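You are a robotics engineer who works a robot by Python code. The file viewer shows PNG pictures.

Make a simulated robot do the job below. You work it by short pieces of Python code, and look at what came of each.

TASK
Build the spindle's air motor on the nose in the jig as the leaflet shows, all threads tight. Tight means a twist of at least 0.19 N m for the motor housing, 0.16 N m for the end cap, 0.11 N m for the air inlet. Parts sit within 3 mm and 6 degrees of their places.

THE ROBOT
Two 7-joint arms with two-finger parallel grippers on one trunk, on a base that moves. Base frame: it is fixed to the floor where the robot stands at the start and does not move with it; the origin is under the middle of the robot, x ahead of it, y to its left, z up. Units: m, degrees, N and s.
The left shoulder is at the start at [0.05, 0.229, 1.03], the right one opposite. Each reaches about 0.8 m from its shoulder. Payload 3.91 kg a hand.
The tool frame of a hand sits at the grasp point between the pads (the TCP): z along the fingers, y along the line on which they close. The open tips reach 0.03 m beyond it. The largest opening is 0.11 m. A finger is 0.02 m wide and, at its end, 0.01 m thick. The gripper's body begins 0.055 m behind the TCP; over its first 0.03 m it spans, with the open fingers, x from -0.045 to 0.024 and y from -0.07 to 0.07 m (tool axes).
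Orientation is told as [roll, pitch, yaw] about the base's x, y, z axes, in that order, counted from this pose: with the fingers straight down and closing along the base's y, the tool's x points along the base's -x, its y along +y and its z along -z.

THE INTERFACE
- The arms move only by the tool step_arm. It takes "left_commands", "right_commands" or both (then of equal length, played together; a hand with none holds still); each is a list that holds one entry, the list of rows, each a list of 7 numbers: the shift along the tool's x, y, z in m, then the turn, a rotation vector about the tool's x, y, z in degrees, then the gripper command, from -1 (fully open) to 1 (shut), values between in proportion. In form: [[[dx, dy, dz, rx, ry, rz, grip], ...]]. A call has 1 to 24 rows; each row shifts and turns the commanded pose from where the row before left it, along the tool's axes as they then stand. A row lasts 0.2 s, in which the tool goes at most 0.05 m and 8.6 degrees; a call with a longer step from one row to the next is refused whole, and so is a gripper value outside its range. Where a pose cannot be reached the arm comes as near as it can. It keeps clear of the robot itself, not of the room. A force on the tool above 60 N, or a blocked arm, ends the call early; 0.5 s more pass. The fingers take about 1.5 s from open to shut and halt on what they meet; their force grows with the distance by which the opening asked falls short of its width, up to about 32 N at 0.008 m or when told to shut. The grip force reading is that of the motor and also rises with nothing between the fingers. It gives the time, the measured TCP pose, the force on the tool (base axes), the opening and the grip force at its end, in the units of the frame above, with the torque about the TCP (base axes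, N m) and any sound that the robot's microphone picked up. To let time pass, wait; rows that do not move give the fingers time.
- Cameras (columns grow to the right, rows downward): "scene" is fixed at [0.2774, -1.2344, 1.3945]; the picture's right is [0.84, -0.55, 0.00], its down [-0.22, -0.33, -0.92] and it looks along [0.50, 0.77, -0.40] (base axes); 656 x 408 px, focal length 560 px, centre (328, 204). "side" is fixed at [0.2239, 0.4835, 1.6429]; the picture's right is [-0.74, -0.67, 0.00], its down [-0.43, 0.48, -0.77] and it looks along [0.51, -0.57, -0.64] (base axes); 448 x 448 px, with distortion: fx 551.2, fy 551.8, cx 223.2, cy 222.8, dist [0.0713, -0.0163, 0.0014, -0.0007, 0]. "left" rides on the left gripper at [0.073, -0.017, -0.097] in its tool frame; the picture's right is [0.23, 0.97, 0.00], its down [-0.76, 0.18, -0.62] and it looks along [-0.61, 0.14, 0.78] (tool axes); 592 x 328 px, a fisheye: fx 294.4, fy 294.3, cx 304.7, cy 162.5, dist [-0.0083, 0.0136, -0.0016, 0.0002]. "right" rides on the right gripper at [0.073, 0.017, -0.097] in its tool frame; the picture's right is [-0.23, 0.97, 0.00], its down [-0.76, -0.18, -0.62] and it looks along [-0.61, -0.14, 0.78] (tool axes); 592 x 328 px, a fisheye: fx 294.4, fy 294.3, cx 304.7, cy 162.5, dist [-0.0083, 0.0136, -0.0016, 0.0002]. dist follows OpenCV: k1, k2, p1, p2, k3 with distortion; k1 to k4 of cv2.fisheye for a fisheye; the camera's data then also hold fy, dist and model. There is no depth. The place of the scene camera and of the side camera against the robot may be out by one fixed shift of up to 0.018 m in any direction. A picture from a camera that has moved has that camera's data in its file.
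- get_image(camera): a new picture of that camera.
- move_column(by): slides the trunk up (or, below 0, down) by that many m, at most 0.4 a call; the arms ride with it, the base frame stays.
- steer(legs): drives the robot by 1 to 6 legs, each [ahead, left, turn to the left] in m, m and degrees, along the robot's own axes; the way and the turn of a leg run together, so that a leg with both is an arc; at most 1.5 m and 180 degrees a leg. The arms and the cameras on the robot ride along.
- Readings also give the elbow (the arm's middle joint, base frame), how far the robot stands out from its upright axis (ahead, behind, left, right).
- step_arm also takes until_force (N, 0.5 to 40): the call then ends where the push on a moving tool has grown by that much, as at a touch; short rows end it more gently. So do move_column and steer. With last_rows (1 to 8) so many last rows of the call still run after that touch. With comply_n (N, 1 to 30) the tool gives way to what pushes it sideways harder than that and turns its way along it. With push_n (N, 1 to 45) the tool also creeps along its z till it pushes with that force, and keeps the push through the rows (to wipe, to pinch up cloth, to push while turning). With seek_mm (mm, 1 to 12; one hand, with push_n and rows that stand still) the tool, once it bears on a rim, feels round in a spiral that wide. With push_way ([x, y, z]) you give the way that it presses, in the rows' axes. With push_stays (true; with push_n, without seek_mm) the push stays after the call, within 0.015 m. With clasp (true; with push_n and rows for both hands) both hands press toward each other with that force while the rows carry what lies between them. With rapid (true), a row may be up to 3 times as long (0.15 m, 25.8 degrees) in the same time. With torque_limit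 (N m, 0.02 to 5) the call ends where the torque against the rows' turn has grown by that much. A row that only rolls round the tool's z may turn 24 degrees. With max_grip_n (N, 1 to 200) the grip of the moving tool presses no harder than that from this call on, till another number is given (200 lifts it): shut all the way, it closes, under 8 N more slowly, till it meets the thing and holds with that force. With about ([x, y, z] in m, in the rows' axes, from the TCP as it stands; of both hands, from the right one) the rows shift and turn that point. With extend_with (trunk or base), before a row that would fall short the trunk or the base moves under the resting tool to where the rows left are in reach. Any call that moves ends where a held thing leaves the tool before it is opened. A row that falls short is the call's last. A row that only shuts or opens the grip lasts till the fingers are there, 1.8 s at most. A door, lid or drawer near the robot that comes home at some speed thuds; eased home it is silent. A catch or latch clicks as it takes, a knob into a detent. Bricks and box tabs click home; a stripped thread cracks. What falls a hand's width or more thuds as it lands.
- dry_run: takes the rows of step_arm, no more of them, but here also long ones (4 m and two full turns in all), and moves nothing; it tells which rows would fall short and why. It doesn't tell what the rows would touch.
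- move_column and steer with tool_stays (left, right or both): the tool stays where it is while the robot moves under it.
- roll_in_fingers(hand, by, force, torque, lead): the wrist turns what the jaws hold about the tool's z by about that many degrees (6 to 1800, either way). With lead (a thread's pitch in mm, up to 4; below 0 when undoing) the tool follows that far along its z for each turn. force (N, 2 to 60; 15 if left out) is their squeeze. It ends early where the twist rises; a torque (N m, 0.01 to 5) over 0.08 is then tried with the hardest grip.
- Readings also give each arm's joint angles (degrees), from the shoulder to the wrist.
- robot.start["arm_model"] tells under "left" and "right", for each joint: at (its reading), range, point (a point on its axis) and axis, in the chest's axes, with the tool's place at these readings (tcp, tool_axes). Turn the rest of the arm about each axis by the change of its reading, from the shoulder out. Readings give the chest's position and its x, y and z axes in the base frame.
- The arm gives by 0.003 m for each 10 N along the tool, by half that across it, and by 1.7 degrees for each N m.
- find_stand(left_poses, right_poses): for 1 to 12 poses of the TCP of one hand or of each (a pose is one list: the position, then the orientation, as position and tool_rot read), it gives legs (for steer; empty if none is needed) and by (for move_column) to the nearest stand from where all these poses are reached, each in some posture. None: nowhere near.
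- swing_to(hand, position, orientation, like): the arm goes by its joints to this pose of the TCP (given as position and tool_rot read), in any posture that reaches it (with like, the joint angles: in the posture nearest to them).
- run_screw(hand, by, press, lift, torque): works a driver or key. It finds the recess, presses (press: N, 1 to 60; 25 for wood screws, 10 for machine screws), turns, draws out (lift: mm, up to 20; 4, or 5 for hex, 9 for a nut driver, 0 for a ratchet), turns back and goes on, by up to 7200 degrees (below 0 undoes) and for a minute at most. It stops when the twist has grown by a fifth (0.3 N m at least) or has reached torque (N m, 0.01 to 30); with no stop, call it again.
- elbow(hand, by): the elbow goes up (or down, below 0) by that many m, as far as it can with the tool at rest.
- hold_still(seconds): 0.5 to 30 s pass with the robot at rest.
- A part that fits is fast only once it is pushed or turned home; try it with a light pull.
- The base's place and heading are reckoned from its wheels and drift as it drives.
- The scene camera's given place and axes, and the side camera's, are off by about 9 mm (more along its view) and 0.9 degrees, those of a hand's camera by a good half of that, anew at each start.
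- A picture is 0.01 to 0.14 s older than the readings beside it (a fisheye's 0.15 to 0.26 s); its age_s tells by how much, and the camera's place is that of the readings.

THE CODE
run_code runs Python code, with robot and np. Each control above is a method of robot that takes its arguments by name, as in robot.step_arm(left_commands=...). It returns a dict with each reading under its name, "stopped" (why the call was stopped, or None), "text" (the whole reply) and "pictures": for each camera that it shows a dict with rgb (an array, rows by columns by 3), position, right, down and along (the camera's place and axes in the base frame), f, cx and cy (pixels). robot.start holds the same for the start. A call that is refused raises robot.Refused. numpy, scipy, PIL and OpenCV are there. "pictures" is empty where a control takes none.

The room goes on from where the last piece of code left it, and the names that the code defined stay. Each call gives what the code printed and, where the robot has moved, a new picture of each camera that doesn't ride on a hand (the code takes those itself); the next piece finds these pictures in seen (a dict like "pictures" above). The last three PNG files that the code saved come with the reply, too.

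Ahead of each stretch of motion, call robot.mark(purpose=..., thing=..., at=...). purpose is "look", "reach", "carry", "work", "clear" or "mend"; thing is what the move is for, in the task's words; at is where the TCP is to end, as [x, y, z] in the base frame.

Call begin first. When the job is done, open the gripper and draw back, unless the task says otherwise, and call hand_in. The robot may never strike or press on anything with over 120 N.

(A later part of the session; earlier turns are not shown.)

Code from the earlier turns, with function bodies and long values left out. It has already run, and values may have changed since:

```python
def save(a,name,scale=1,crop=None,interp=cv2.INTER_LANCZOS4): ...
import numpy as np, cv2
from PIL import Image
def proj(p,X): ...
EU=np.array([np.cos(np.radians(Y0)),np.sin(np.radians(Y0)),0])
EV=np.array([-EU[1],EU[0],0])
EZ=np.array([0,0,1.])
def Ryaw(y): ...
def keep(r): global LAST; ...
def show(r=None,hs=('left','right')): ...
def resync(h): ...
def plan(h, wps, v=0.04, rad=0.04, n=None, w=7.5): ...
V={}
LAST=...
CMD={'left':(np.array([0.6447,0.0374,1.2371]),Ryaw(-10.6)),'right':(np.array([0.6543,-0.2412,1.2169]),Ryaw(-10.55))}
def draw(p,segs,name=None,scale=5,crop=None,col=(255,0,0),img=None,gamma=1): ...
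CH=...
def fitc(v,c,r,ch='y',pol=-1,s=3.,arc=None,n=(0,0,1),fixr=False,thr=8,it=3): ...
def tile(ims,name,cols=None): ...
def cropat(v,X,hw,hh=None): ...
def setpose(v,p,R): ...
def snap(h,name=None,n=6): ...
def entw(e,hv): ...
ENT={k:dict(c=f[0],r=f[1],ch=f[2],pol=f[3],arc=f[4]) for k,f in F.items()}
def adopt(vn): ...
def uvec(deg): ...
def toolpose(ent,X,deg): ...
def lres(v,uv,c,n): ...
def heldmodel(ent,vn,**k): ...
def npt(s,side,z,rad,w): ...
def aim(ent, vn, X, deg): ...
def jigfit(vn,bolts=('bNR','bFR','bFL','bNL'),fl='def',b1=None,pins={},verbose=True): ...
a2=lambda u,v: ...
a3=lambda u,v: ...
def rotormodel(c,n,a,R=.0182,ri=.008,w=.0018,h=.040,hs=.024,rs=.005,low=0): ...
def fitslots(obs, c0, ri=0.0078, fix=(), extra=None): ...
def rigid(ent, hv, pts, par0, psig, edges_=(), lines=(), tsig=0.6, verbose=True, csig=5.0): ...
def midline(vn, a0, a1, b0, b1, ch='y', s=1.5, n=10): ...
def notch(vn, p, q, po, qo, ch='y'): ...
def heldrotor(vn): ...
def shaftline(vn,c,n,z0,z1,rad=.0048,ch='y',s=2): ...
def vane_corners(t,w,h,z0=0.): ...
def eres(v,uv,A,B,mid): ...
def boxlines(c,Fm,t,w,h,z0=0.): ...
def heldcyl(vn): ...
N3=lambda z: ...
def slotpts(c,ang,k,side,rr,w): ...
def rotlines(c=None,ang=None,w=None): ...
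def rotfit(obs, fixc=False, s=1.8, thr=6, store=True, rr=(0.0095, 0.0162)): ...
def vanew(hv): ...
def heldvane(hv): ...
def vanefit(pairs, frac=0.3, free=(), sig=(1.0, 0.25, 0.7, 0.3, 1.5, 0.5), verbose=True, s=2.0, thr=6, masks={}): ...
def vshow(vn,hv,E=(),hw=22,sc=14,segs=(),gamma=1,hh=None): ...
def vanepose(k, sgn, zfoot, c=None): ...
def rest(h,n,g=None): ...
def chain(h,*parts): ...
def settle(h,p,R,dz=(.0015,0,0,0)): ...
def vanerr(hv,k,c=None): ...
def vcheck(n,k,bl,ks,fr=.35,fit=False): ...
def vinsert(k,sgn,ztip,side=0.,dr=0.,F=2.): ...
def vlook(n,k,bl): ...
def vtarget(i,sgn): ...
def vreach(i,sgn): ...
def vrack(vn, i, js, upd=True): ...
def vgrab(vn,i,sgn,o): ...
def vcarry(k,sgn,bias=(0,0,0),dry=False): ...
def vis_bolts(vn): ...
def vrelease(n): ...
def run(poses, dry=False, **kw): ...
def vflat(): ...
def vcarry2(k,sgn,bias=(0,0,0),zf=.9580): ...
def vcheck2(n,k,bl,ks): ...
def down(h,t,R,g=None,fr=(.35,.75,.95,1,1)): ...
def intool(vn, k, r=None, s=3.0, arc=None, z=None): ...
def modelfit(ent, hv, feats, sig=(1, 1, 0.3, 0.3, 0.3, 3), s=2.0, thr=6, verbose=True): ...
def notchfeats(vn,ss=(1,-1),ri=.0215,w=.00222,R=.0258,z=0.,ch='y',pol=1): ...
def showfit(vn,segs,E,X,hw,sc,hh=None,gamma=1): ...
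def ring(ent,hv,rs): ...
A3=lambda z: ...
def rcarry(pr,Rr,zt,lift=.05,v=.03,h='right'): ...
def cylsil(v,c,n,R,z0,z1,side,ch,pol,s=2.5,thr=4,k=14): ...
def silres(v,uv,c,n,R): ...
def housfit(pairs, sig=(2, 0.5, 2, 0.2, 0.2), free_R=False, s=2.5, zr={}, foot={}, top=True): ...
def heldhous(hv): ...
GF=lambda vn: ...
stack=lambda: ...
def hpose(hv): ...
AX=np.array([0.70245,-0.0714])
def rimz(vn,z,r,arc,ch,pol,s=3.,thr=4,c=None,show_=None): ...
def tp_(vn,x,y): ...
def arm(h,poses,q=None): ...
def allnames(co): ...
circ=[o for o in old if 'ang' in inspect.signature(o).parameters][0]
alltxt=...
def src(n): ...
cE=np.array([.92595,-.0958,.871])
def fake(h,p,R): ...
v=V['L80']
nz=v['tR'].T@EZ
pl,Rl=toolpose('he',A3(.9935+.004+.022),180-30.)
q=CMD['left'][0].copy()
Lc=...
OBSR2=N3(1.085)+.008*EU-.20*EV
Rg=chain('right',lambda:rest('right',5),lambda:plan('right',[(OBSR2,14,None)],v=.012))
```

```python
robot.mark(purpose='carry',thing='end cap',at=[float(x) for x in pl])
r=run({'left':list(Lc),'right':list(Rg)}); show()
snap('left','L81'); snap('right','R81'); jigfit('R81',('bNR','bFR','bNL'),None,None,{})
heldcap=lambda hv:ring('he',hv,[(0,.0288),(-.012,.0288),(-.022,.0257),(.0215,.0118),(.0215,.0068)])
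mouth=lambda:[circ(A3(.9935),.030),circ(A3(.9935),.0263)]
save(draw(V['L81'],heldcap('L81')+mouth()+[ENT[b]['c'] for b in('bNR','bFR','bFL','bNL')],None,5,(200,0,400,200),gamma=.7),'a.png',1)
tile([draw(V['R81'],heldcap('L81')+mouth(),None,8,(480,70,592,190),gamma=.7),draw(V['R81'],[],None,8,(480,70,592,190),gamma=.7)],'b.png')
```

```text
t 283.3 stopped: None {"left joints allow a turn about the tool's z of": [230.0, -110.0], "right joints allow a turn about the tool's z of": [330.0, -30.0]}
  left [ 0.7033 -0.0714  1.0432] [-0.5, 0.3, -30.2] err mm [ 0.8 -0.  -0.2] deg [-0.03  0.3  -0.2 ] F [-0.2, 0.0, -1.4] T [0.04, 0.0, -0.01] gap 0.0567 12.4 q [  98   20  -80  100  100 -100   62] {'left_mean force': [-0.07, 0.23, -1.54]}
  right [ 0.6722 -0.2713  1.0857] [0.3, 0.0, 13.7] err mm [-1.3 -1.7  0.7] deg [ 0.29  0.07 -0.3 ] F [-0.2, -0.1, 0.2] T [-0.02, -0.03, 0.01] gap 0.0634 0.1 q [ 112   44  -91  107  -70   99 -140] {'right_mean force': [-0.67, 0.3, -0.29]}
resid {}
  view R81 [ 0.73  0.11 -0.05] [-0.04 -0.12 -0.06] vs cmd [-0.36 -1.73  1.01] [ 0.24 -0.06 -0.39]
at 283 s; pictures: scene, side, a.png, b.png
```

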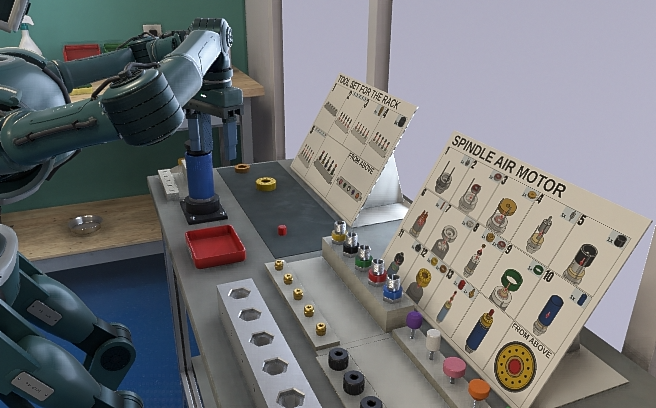

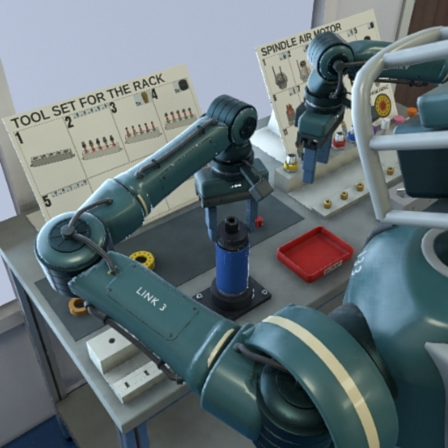

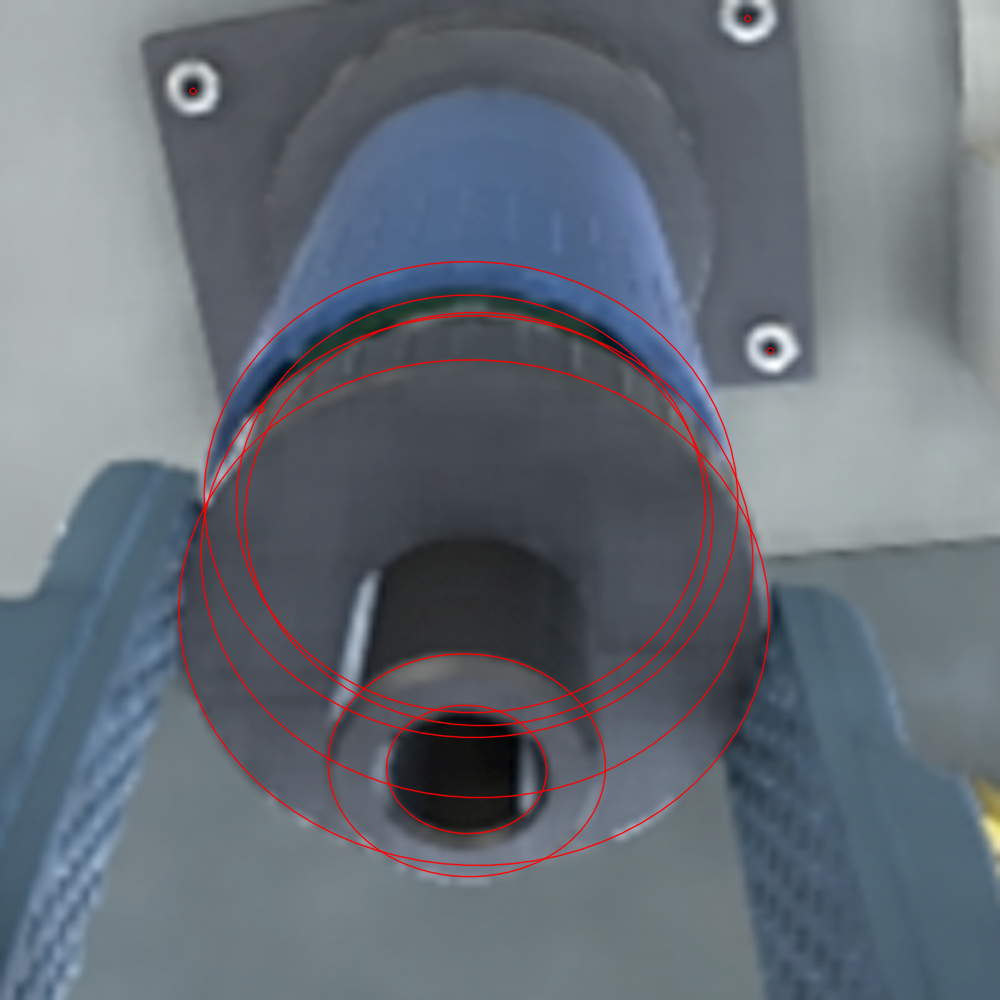

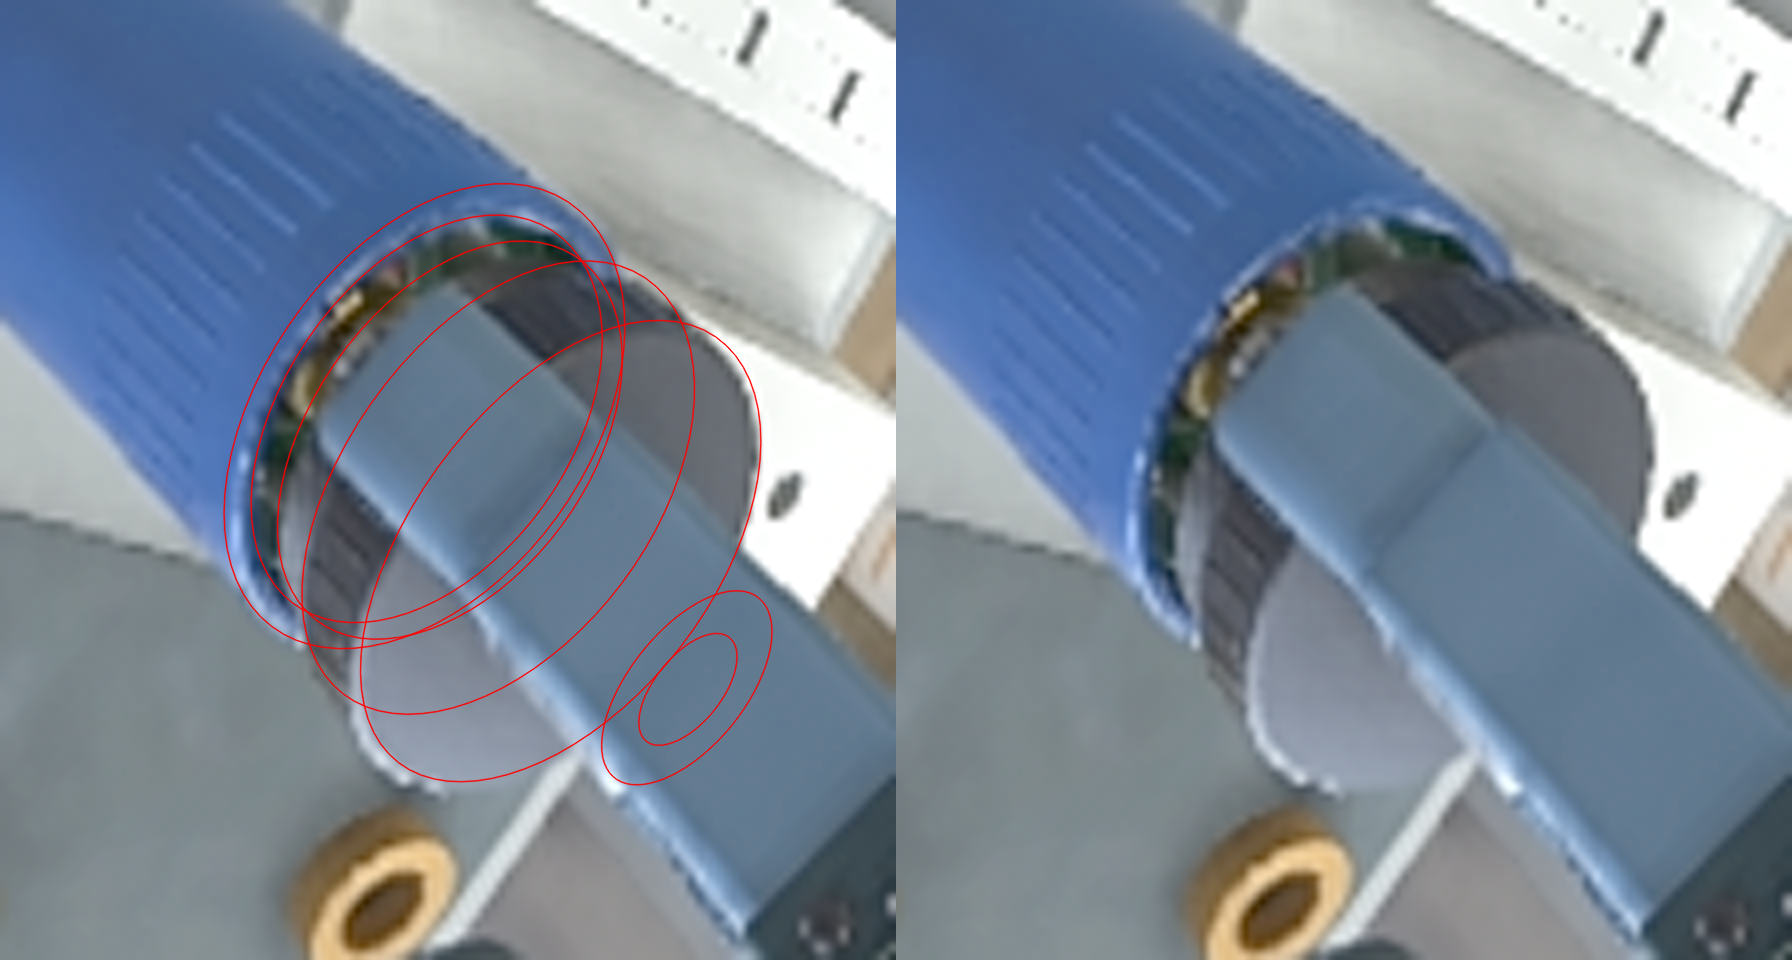

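```python
jigfit('L81',('bNR','bFL','bNL'),None,None,{})
c,n=entw(ENT['he'],V['L81']); print('cap top',c*1e3,'foot',(c-.022*n)*1e3,np.degrees(n[:2]))
ENT['wm']=dict(c=A3(.9935),n=EZ.copy(),a=uvec(180-30.),r=None)
E1=modelfit('wm',None,[('L81','rim',(0,0,0),.0265,[(-50,50)],'b',1),('R81','rim',(0,0,0),.0265,[(-95,95)],'bg',1)],sig=(.7,.7,1.5,.01,.01,.01),thr=4)
for vn,z in(('L81',(-.085,-.015)),('R81',(-.06,-.005))):
    for sd in(1,-1):
        uv=cylsil(V[vn],A3(.9935),EZ,.030,z[0],z[1],sd,'bg',-1)
        rs=silres(V[vn],uv,A3(.9935),EZ,.030); print(vn,sd,len(uv),np.round(rs,2))
E2=modelfit('he','L81',[('L81','rim',(0,0,0),.0287,[(-55,55)],'b',-1),('L81','rim',(0,0,.0215),.0066,None,'y',1),('R81','rim',(0,0,0),.0287,[(-75,-30),(35,75)],'y',-1)],sig=(.5,.3,.7,.2,.5,.01),thr=4)
c,n=entw(ENT['he'],V['L81']); print('cap top',c*1e3,'foot',(c-.022*n)*1e3,np.degrees(n[:2]))
sg=heldcap('L81')+ring('wm','L81',[(0,.0265)])
save(showfit('L81',sg,E1+E2,A3(1.015),75,7,gamma=.7),'a.png',1); save(showfit('R81',sg,E1+E2,A3(1.01),50,10,gamma=.7),'b.png',1)
```

```text
resid {}
  view L81 [ 0.41 -0.15  0.05] [-0.02 -0.05  0.  ] vs cmd [ 1.01  0.78 -0.25] [ 0.02  0.25 -0.2 ]
cap top [ 703.3529  -70.6081 1019.253 ] foot [703.2567 -70.6011 997.2532] [ 0.2504 -0.0181]
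wm c [702.26 -71.39 993.87] dx [-0.19  0.01  0.37  0.    0.    0.  ] sd [0.07 0.08 0.14 0.01 0.01 0.01] res [('L', 0.15, 0.41), ('R', -0.29, 0.57)]
L81 1 14 [-0.3  -0.2  -0.3  -0.39 -0.3  -0.4  -0.69 -0.59 -0.3  -0.59 -0.2   0.1  -0.79 -0.6 ]
L81 -1 14 [-0.29 -0.29 -0.29 -0.29 -0.39 -0.49 -0.59 -0.79 -0.79 -0.59 -0.49 -0.4  -0.59 -0.99]
R81 1 14 [-0.59 -0.49 -0.59 -0.49 -0.49 -0.49 -0.49 -0.29 -0.2  -0.29 -0.29 -0.39 -0.39 -0.19]
R81 -1 14 [-0.48 -0.58 -0.48 -0.48 -0.58 -0.57 -0.57 -0.48 -0.29 -0.29 -0.29 -0.28 -0.38 -0.47]
he c [ 0.01 -0.18 24.11] dx [ 0.01 -0.28  0.24  0.29 -1.42  0.  ] sd [0.08 0.07 0.08 0.18 0.24 0.01] res [('L', 0.08, 0.34), ('L', -0.08, 0.26), ('R', -0.07, 0.52)]
cap top [ 703.2029  -70.8526 1019.0122] foot [702.579  -70.6675 997.0219] [ 1.6248 -0.4821]
at 283 s; pictures: a.png, b.png
```

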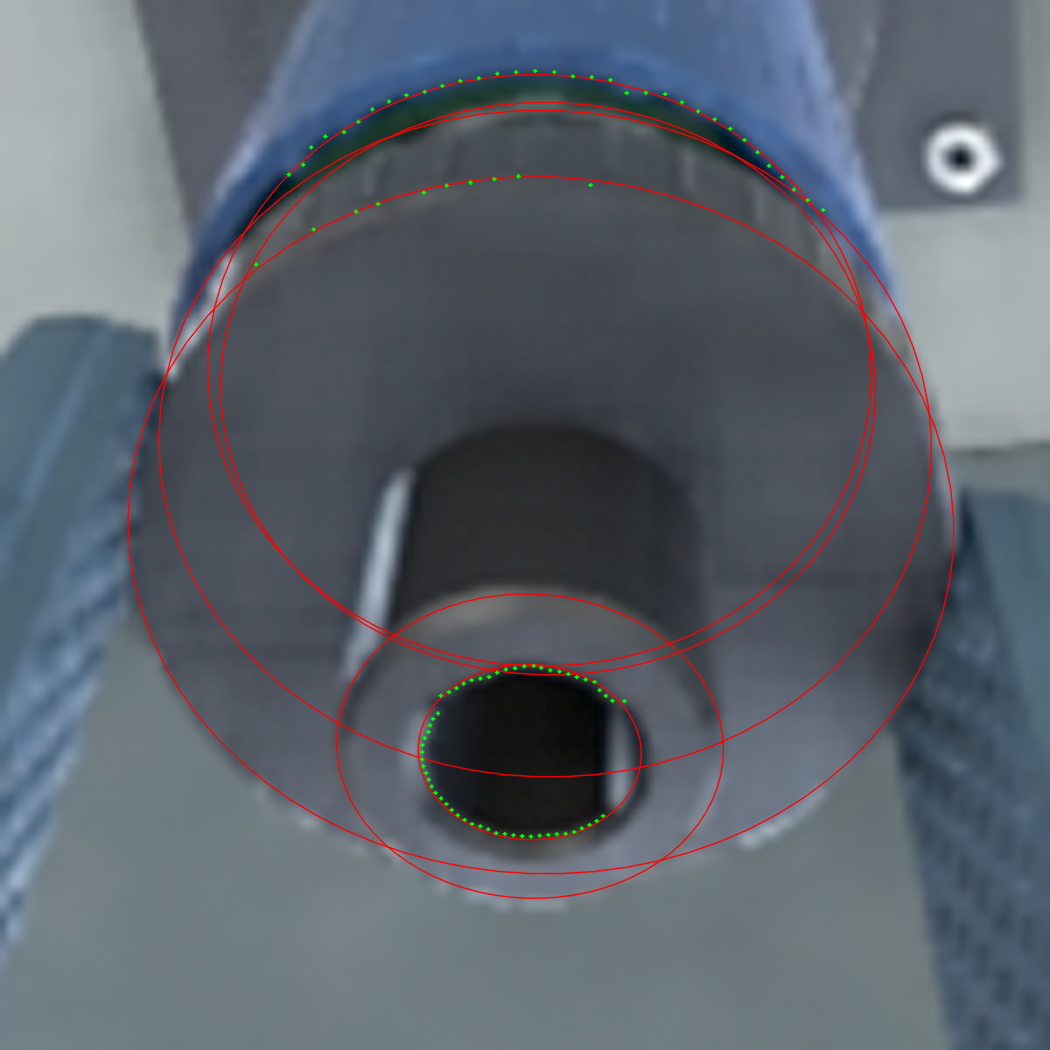

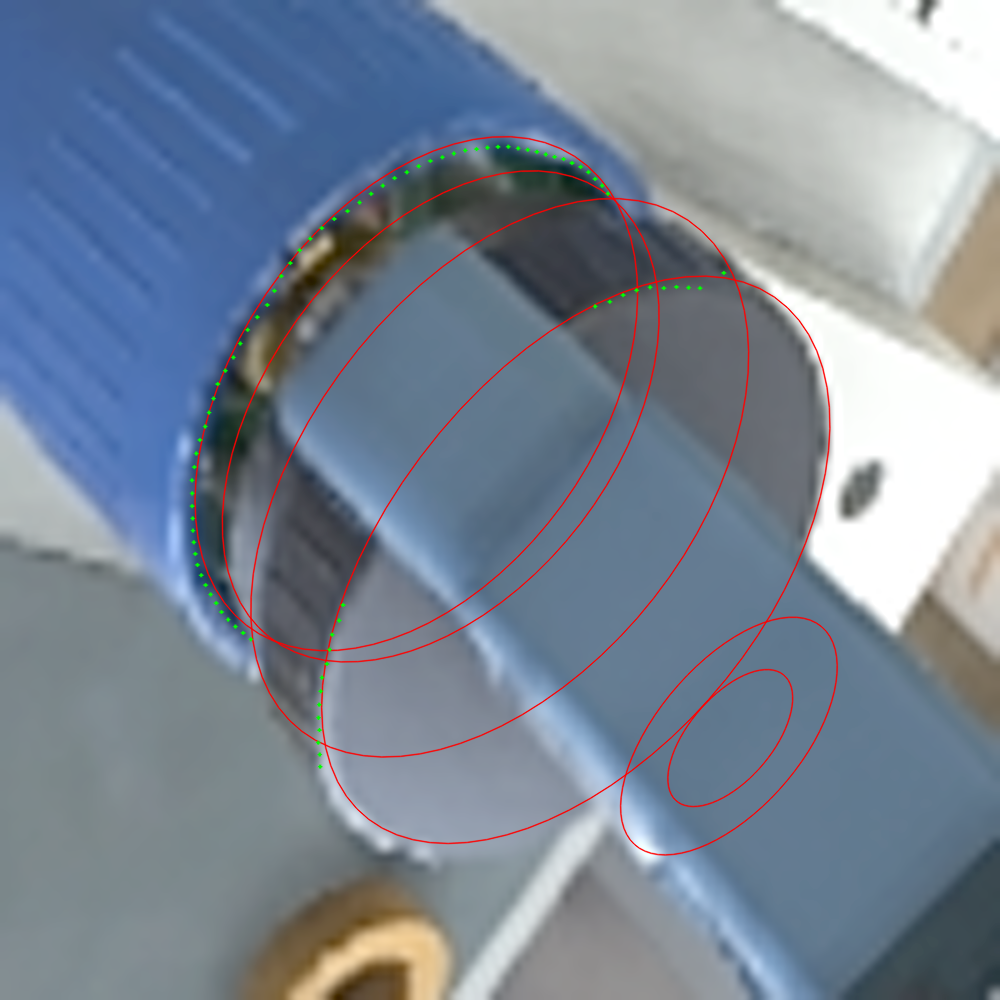

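```python
for vn in('L80','L81'):
    v=V[vn]; nn=-v['tR'][:,2]
    for zt,r,ch,pol,arc,fx in [(.02387,.0287,'b',-1,[(-55,55)],True),(.02387,.0118,'y',1,[(-45,45)],True),(.00237,.0118,'y',-1,[(-40,40)],True),(.00237,.0066,'y',1,[(-40,40),(140,220)],False)]:
        c_,r_,uv,rms=fitc(v,v['tp']+v['tR']@[0,0,zt],r,ch,pol,2.5,arc,n=nn,thr=2,fixr=fx); print(vn,zt,ch,np.round(v['tR'].T@(c_-v['tp'])*1e3,2),round(r_*1e3,2),len(uv),round(rms,2))
cr=(225,55,365,190)
def st(vn):
    im=CH['y'](V[vn]['f32'])[cr[1]:cr[3],cr[0]:cr[2]]; im=np.clip(im/np.median(im[35:50,55:85])*128,0,255); return cv2.resize(im,None,fx=7,fy=7,interpolation=cv2.INTER_CUBIC)
a,b=st('L80'),st('L81'); Image.fromarray(np.clip(np.dstack([a,b,b]),0,255).astype(np.uint8)).save('a.png')
```

```text
L80 0.02387 b [-0.03 -0.09 23.87] 28.7 27 0.21
L80 0.02387 y [-0.49  0.04 23.87] 11.8 24 0.15
L80 0.00237 y [-0.02 -0.38  2.37] 11.8 25 0.15
L80 0.00237 y [-0.17 -0.4   2.37] 6.57 34 0.24
L81 0.02387 b [-0.71 -1.32 23.87] 28.7 12 0.28
L81 0.02387 y [-0.65 -0.04 23.87] 11.8 30 0.22
L81 0.00237 y [-0.09 -0.43  2.37] 11.8 27 0.13
L81 0.00237 y [-0.32 -0.16  2.37] 6.46 34 0.18
at 283 s; pictures: a.png
```

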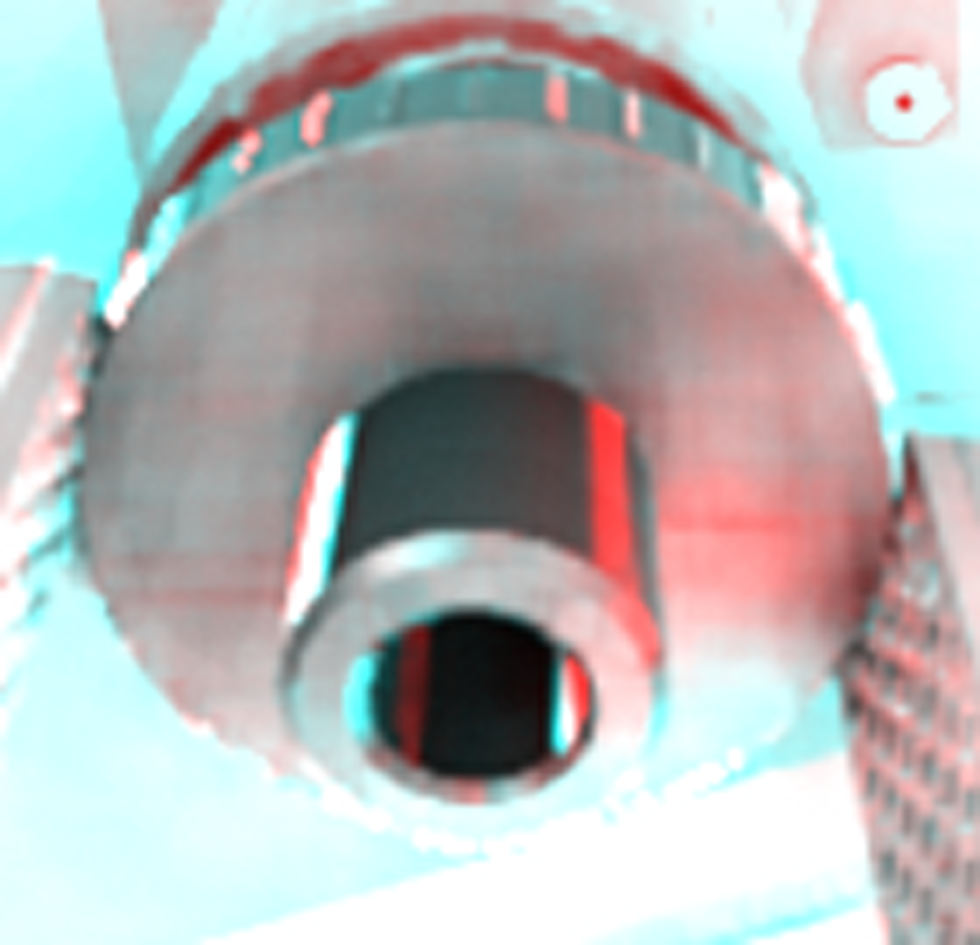

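```python
ENT['he']=dict(hand='left',c=np.array([-.0001,-.00005,.0239]),n=nz/np.linalg.norm(nz),a=np.array([1.,0,0])-nz*nz[0],r=None)
n=np.array([.0009,-.003,-1.]); ENT['he']['n']=n/np.linalg.norm(n)
AX=np.array([.70238,-.0714])
p1,R1=aim('he','L81',A3(.9939+.0025+.022),180-30.2); print((p1-CMD['left'][0])*1e3,p1)
zs=[0,-.001,-.0025,-.0045,-.007,-.0095,-.012,-.014]
r=run({'left':[(p1+[0,0,z],R1,1.) for z in zs]},until_force=4); show(hs=['left'])
snap('left','L82'); snap('right','R82'); jigfit('R82',('bNR','bFR','bNL'),None,None,{}); jigfit('L82',('bNR','bFL','bNL'),None,None,{})
c,n=entw(ENT['he'],V['L82']); print('cap top',c*1e3,'foot',(c-.022*n)*1e3,np.degrees(n[:2]))
sg=heldcap('L82')+ring('wm','L82',[(0,.0265)])
save(showfit('L82',[],[],A3(1.01),75,7,gamma=.7),'a.png',1); tile([showfit('R82',s_,[],A3(1.005),50,9,gamma=.7) for s_ in(sg,[])],'b.png')
```

```text
[-1.1215 -0.6601 -0.8229] [ 0.7024 -0.0713  1.0423]
t 285.3 stopped: stopped in row 8 (left hand): the force on the tool changed by as much as was asked; the commanded pose now lies on the row's line, as far along as the tool got {"left joints allow a turn about the tool's z of": [230.0, -110.0], 'stopped in row 8 (left hand)': "the force on the tool changed by as much as was asked; the commanded pose now lies on the row's line, as far along as the tool got"}
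  left [ 0.7011 -0.0721  1.0344] [-0.4, -0.1, -30.3] err mm [-1.3 -0.8  6.1] deg [-0.27 -0.02 -0.1 ] F [-0.3, 0.1, 0.5] T [0.08, -0.07, 0.02] gap 0.0567 12.7 q [  97   21  -81  101   99 -100   62] {}
resid {}
  view R82 [ 0.84  0.07 -0.11] [-0.06 -0.15 -0.06] vs cmd [-0.41 -1.76  0.96] [ 0.22 -0.09 -0.39]
resid {}
  view L82 [0.75 0.36 0.59] [ 0.05 -0.09  0.02] vs cmd [-0.33 -0.26  6.68] [-0.24 -0.15 -0.07]
cap top [ 702.1128  -71.757  1011.0804] foot [702.1712 -71.8501 989.0807] [-0.152   0.2424]
at 285 s; pictures: scene, side, a.png, b.png
```

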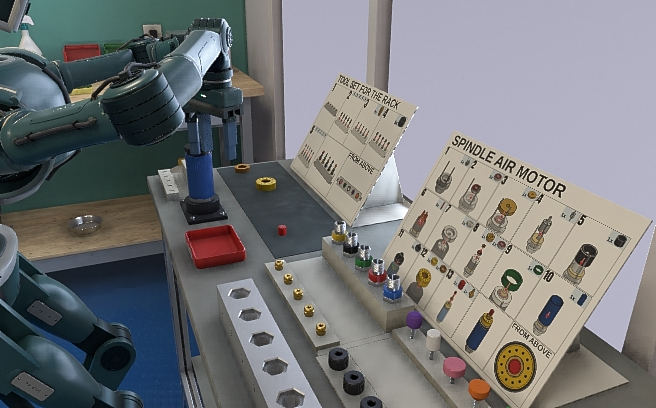

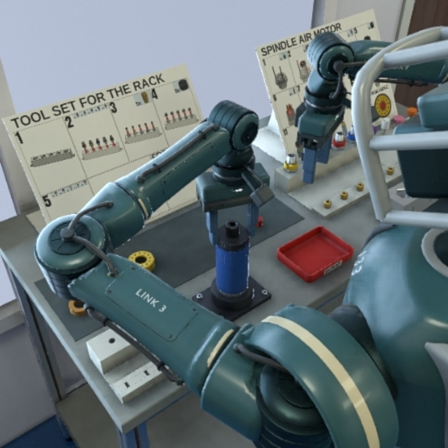

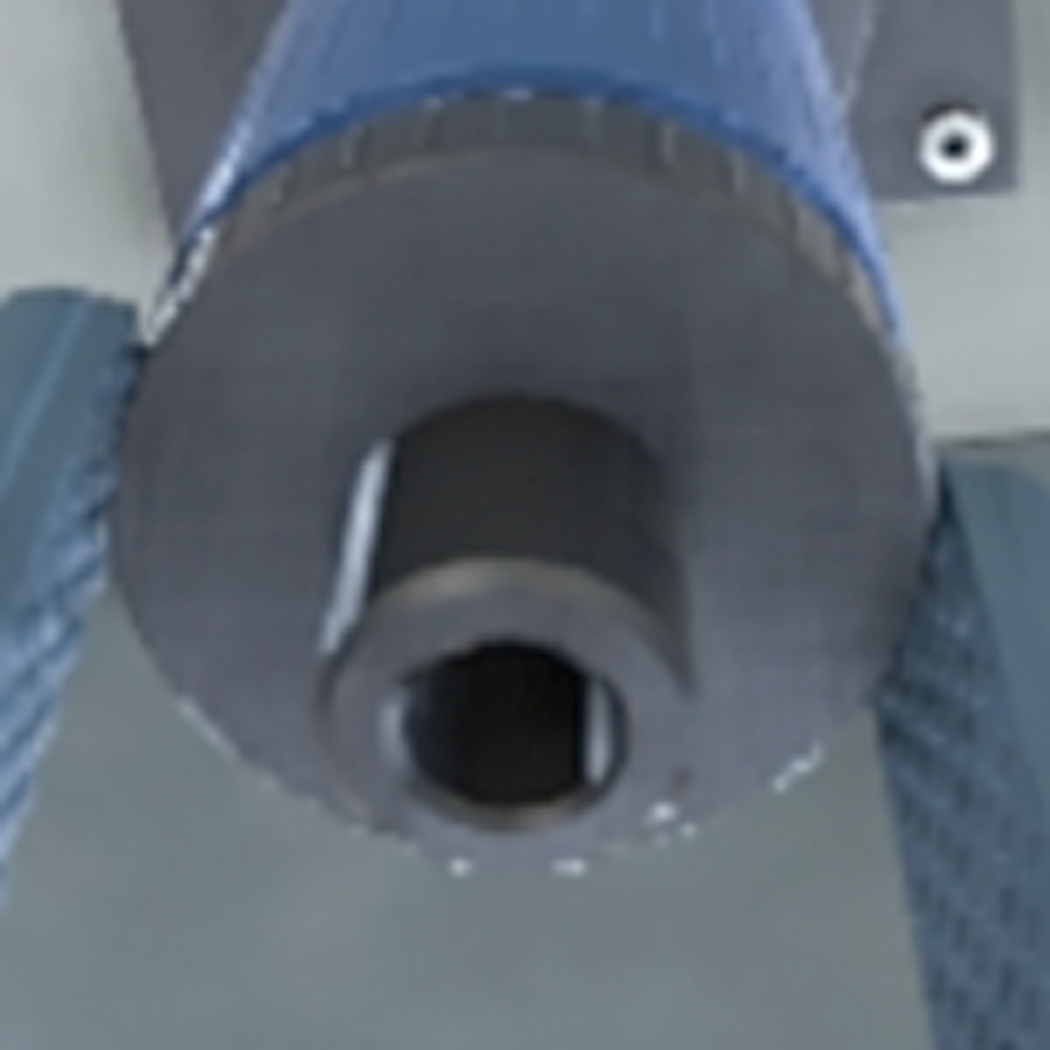

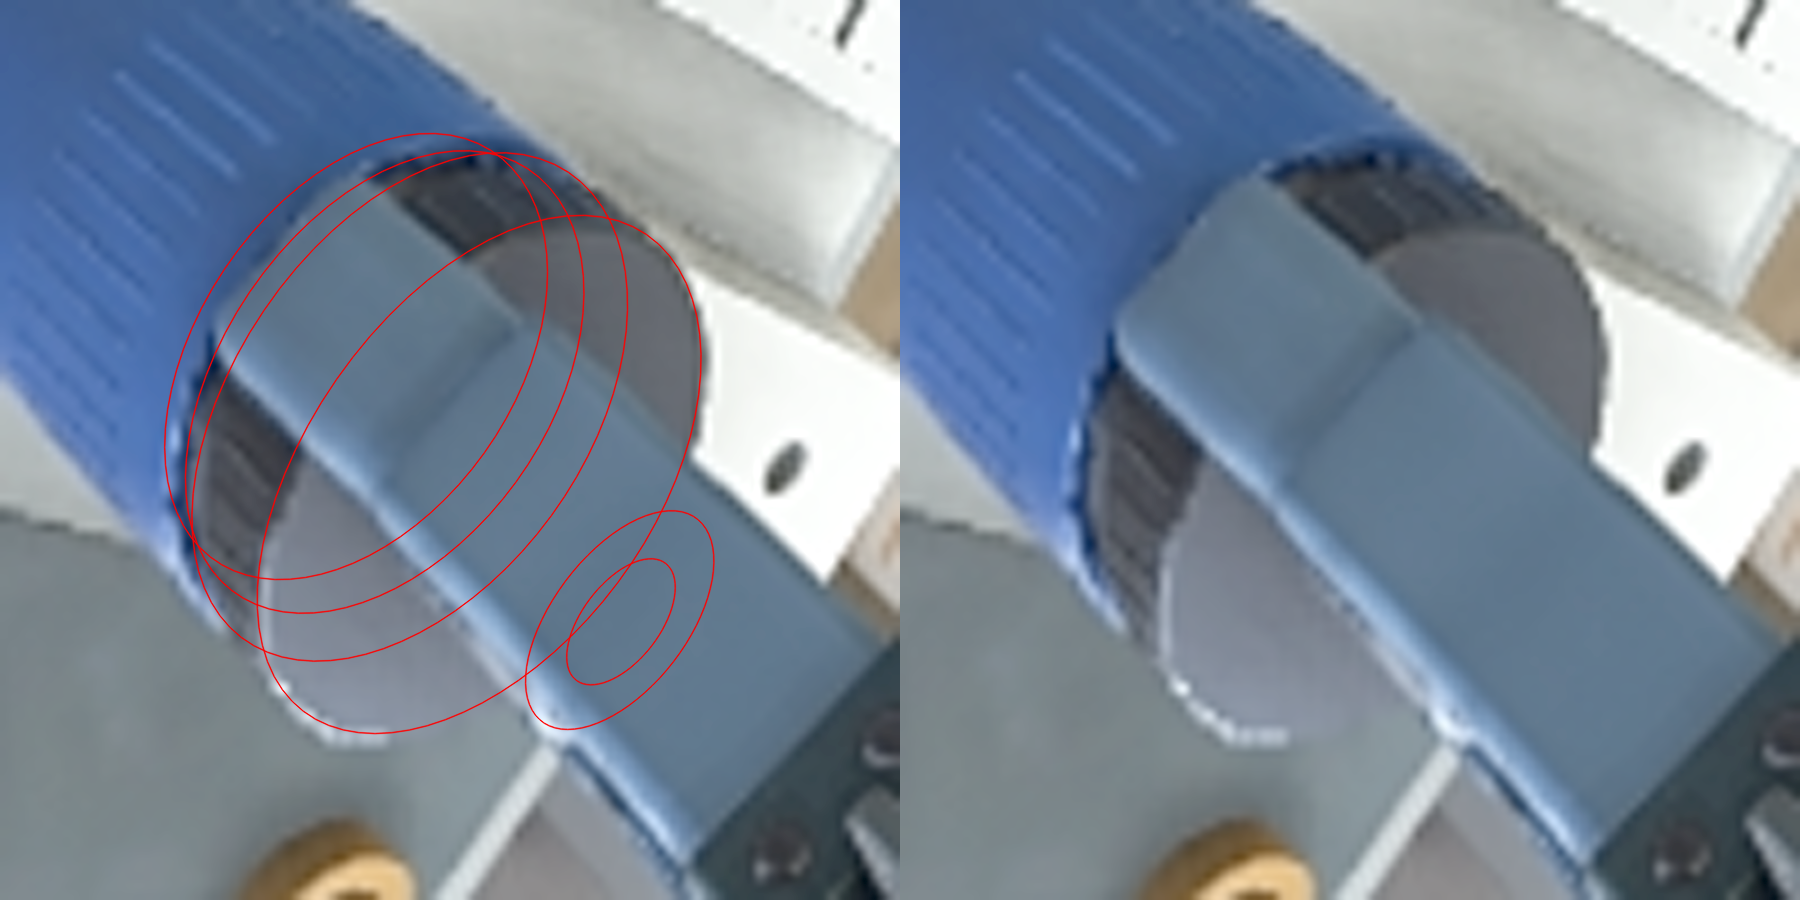

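```python
adopt('L82'); z0=LAST['left_position'][2]
robot.mark(purpose='work',thing='end cap',at=[float(x) for x in CMD['left'][0]])
rows=[[0,0,0,0,0,0,1.]]+[[0,0,0,0,0,a,1.] for a in(8,16,22,24,24,24,24,24,24,16,6)]
print(robot.dry_run(left_commands=[rows])['text'][:300])
r=keep(robot.step_arm(left_commands=[rows],push_n=3,torque_limit=.12,max_grip_n=10)); print(r['text'][:700])
resync('left'); show(hs=['left']); print('sank',(z0-r['left_position'][2])*1e3)
snap('left','L83'); snap('right','R83'); jigfit('R83',('bNR','bFR','bNL'),None,None,{})
tile([showfit(n_,[],[],A3(1.005),50,9,gamma=.7) for n_ in('R82','R83')],'a.png'); save(V['L83']['rgb'],'b.png',2)
```

```text
every row is in reach
time_s: 288.4
left_position: [0.6999, -0.0699, 1.0351]
left_tool_rot: [0.3, -0.2, 117.5]
left_ft_force: [-3.1, 2.3, -0.1]
left_ft_torque: [0.07, 0.12, 0.01]
left_finger_gap: 0.0568
left_gripper_force: 9.7
left_joint angles: [88.8, 18.4, -71.3, 101.0, 92.7, -108.3, -149.1]
left_elbow: [0.698, 0.2141, 1.1325]
right_position: [0.6718, -0.2712, 1.0859]
right_tool_rot: [0.3, 0.0, 13.7]
right_ft_force: [0.4, 0.1, -0.1]
right_ft_torque: [-0.01, 0.01, 0.01]
right_finger_gap: 0.0634
right_gripper_force: 0.1
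right_joint angles: [112.2, 44.2, -90.6, 107.0, -70.0, 99.2, -139.9]
right_elbow: [0.4844, -0.4988, 1.2184]
left joints allow a turn about the tool's z of: [20.0, -320.0]
trunk travel left (down, 
t 288.4 stopped: None {"left joints allow a turn about the tool's z of": [20.0, -320.0]}
  left [ 0.6999 -0.0699  1.0351] [0.3, -0.2, 117.5] err mm [0. 0. 0.] deg [0. 0. 0.] F [-3.1, 2.3, -0.1] T [0.07, 0.12, 0.01] gap 0.0568 9.7 q [  89   18  -71  101   93 -108 -149] {}
sank -0.6999999999999229
resid {}
  view R83 [ 0.83  0.25 -0.11] [-0.04 -0.14 -0.05] vs cmd [-0.71 -1.49  1.16] [ 0.24 -0.09 -0.37]
at 288 s; pictures: scene, side, a.png, b.png
```

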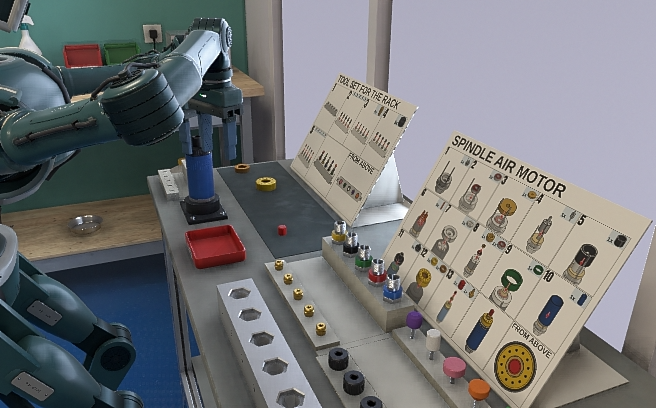

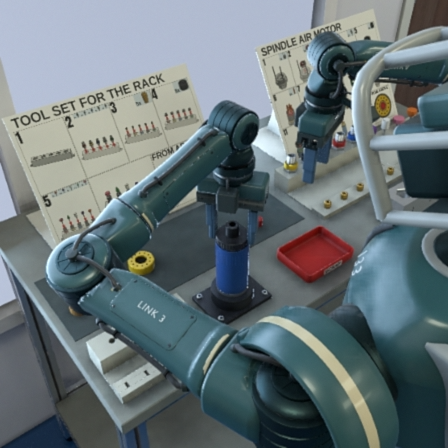

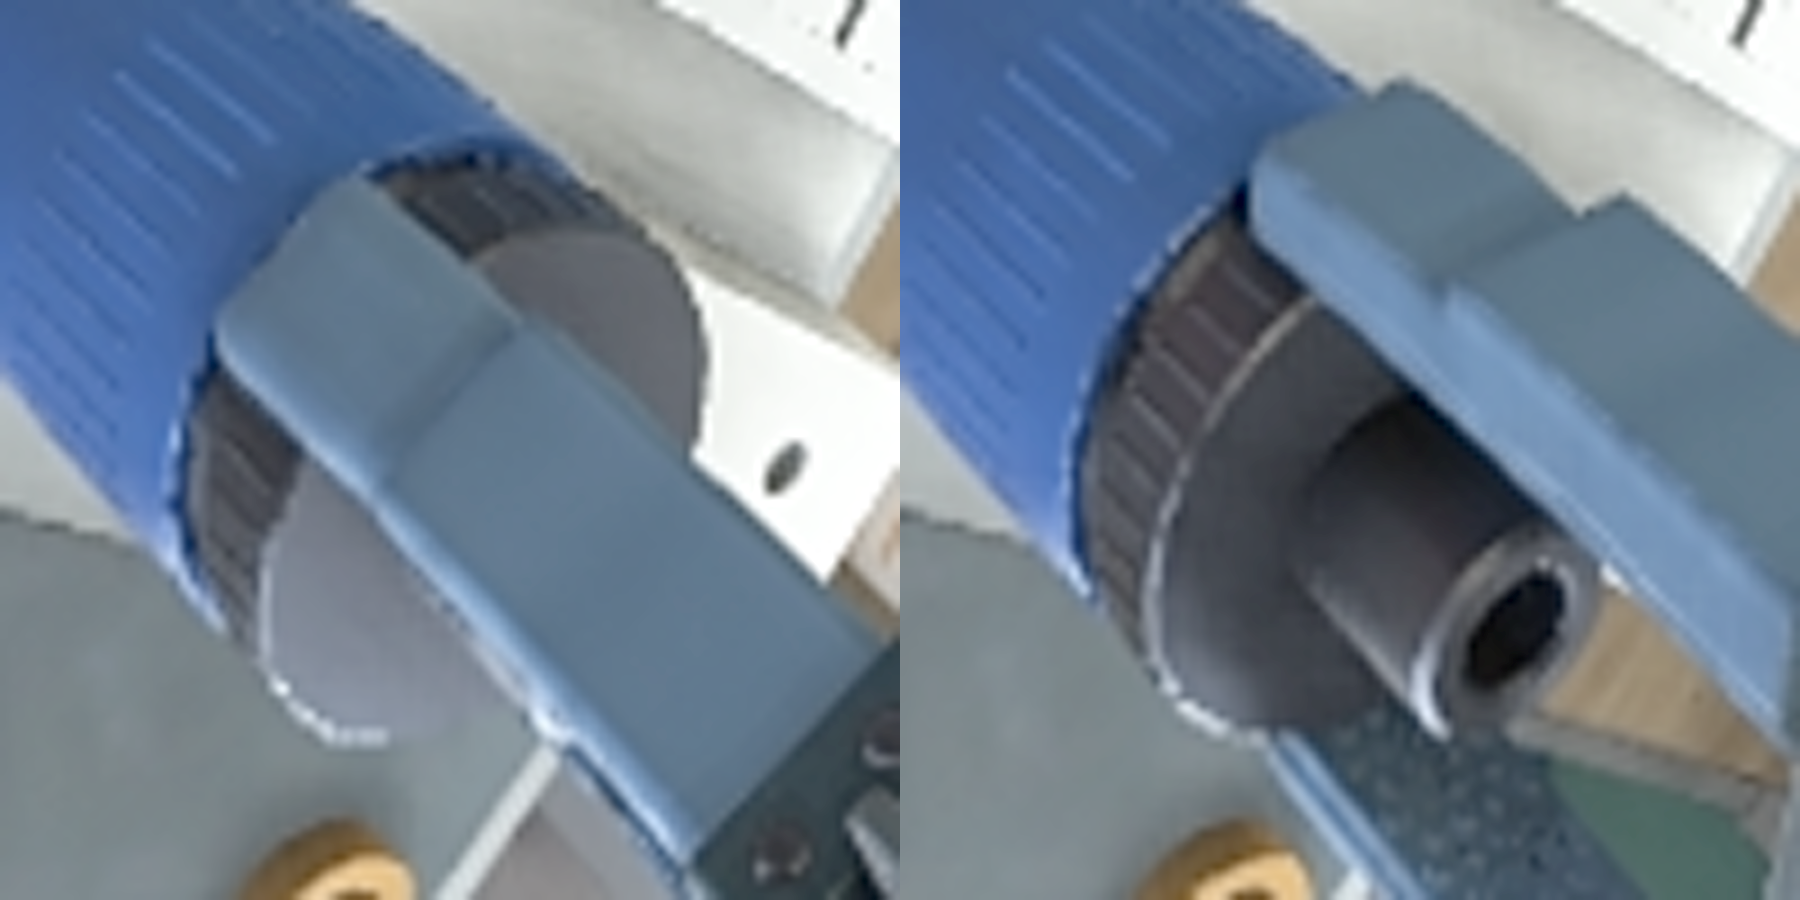

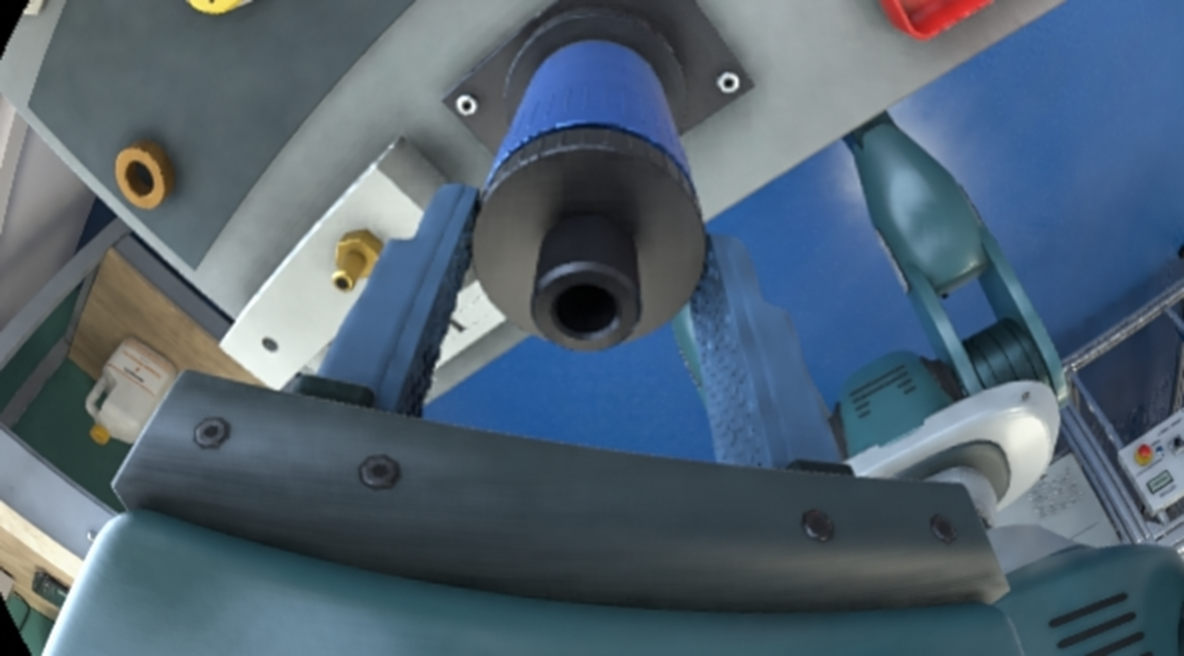

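```python
def dshift(va,vb,poly,ch='y'):
    # how far a patch moved between two pictures of the same resting camera, in mm along z
    pass
E=[]
for vn in('R81','R82','R83'):
    print(vn,'flange top',rimz(vn,1.019 if vn=='R81' else 1.011,.0285,[(30,60)],'y',-1,s=3,show_=E),rimz(vn,1.019 if vn=='R81' else 1.011,.0285,[(30,60)],'y',1,s=3))
print('hole',rimz('R83',1.032,.0066,None,'y',1,show_=E))
cr=cropat(V['R82'],A3(1.005),50)
def st(vn):
    im=CH['y'](V[vn]['f32'])[cr[1]:cr[3],cr[0]:cr[2]]; return cv2.resize(np.clip(im*1.6,0,255),None,fx=10,fy=10,interpolation=cv2.INTER_CUBIC)
a,b=st('R82'),st('R83'); Image.fromarray(np.clip(np.dstack([a,b,b]),0,255).astype(np.uint8)).save('a.png')
print(proj(V['R83'],A3(1.011))-proj(V['R83'],A3(1.010)))
for vn in('L82','L83'):
    v=V[vn]; nn=-v['tR'][:,2]
    for zt,r,ch,pol,arc,fx in [(.02387,.0118,'y',1,[(-45,45)],True),(.00237,.0118,'y',-1,[(-40,40)],True),(.00237,.0066,'y',1,[(-40,40),(140,220)],False)]:
        c_,r_,uv,rms=fitc(v,v['tp']+v['tR']@[0,0,zt],r,ch,pol,2.5,arc,n=nn,thr=2,fixr=fx); print(vn,zt,ch,np.round(v['tR'].T@(c_-v['tp'])*1e3,2),round(r_*1e3,2),len(uv),round(rms,2))
save(showfit('R83',[],E,A3(1.005),50,9,gamma=.7),'b.png')
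```

```text
R81 flange top (np.float64(1018.73), 14) (np.float64(1020.46), 10)
R82 flange top (np.float64(1010.94), 15) (np.float64(1012.99), 13)
R83 flange top (np.float64(1009.65), 15) (np.float64(1011.64), 15)
hole (np.float64(1032.88), 170)
[0.6512 0.6557]
L82 0.02387 y [-0.61 -0.08 23.87] 11.8 30 0.2
L82 0.00237 y [-0.11 -0.43  2.37] 11.8 27 0.14
L82 0.00237 y [-0.33 -0.18  2.37] 6.43 34 0.19
L83 0.02387 y [ 0.78  0.4  23.87] 11.8 17 0.29
L83 0.00237 y [-0.05 -0.25  2.37] 11.8 27 0.1
L83 0.00237 y [-0.25 -0.15  2.37] 6.51 34 0.19
at 288 s; pictures: a.png, b.png
```

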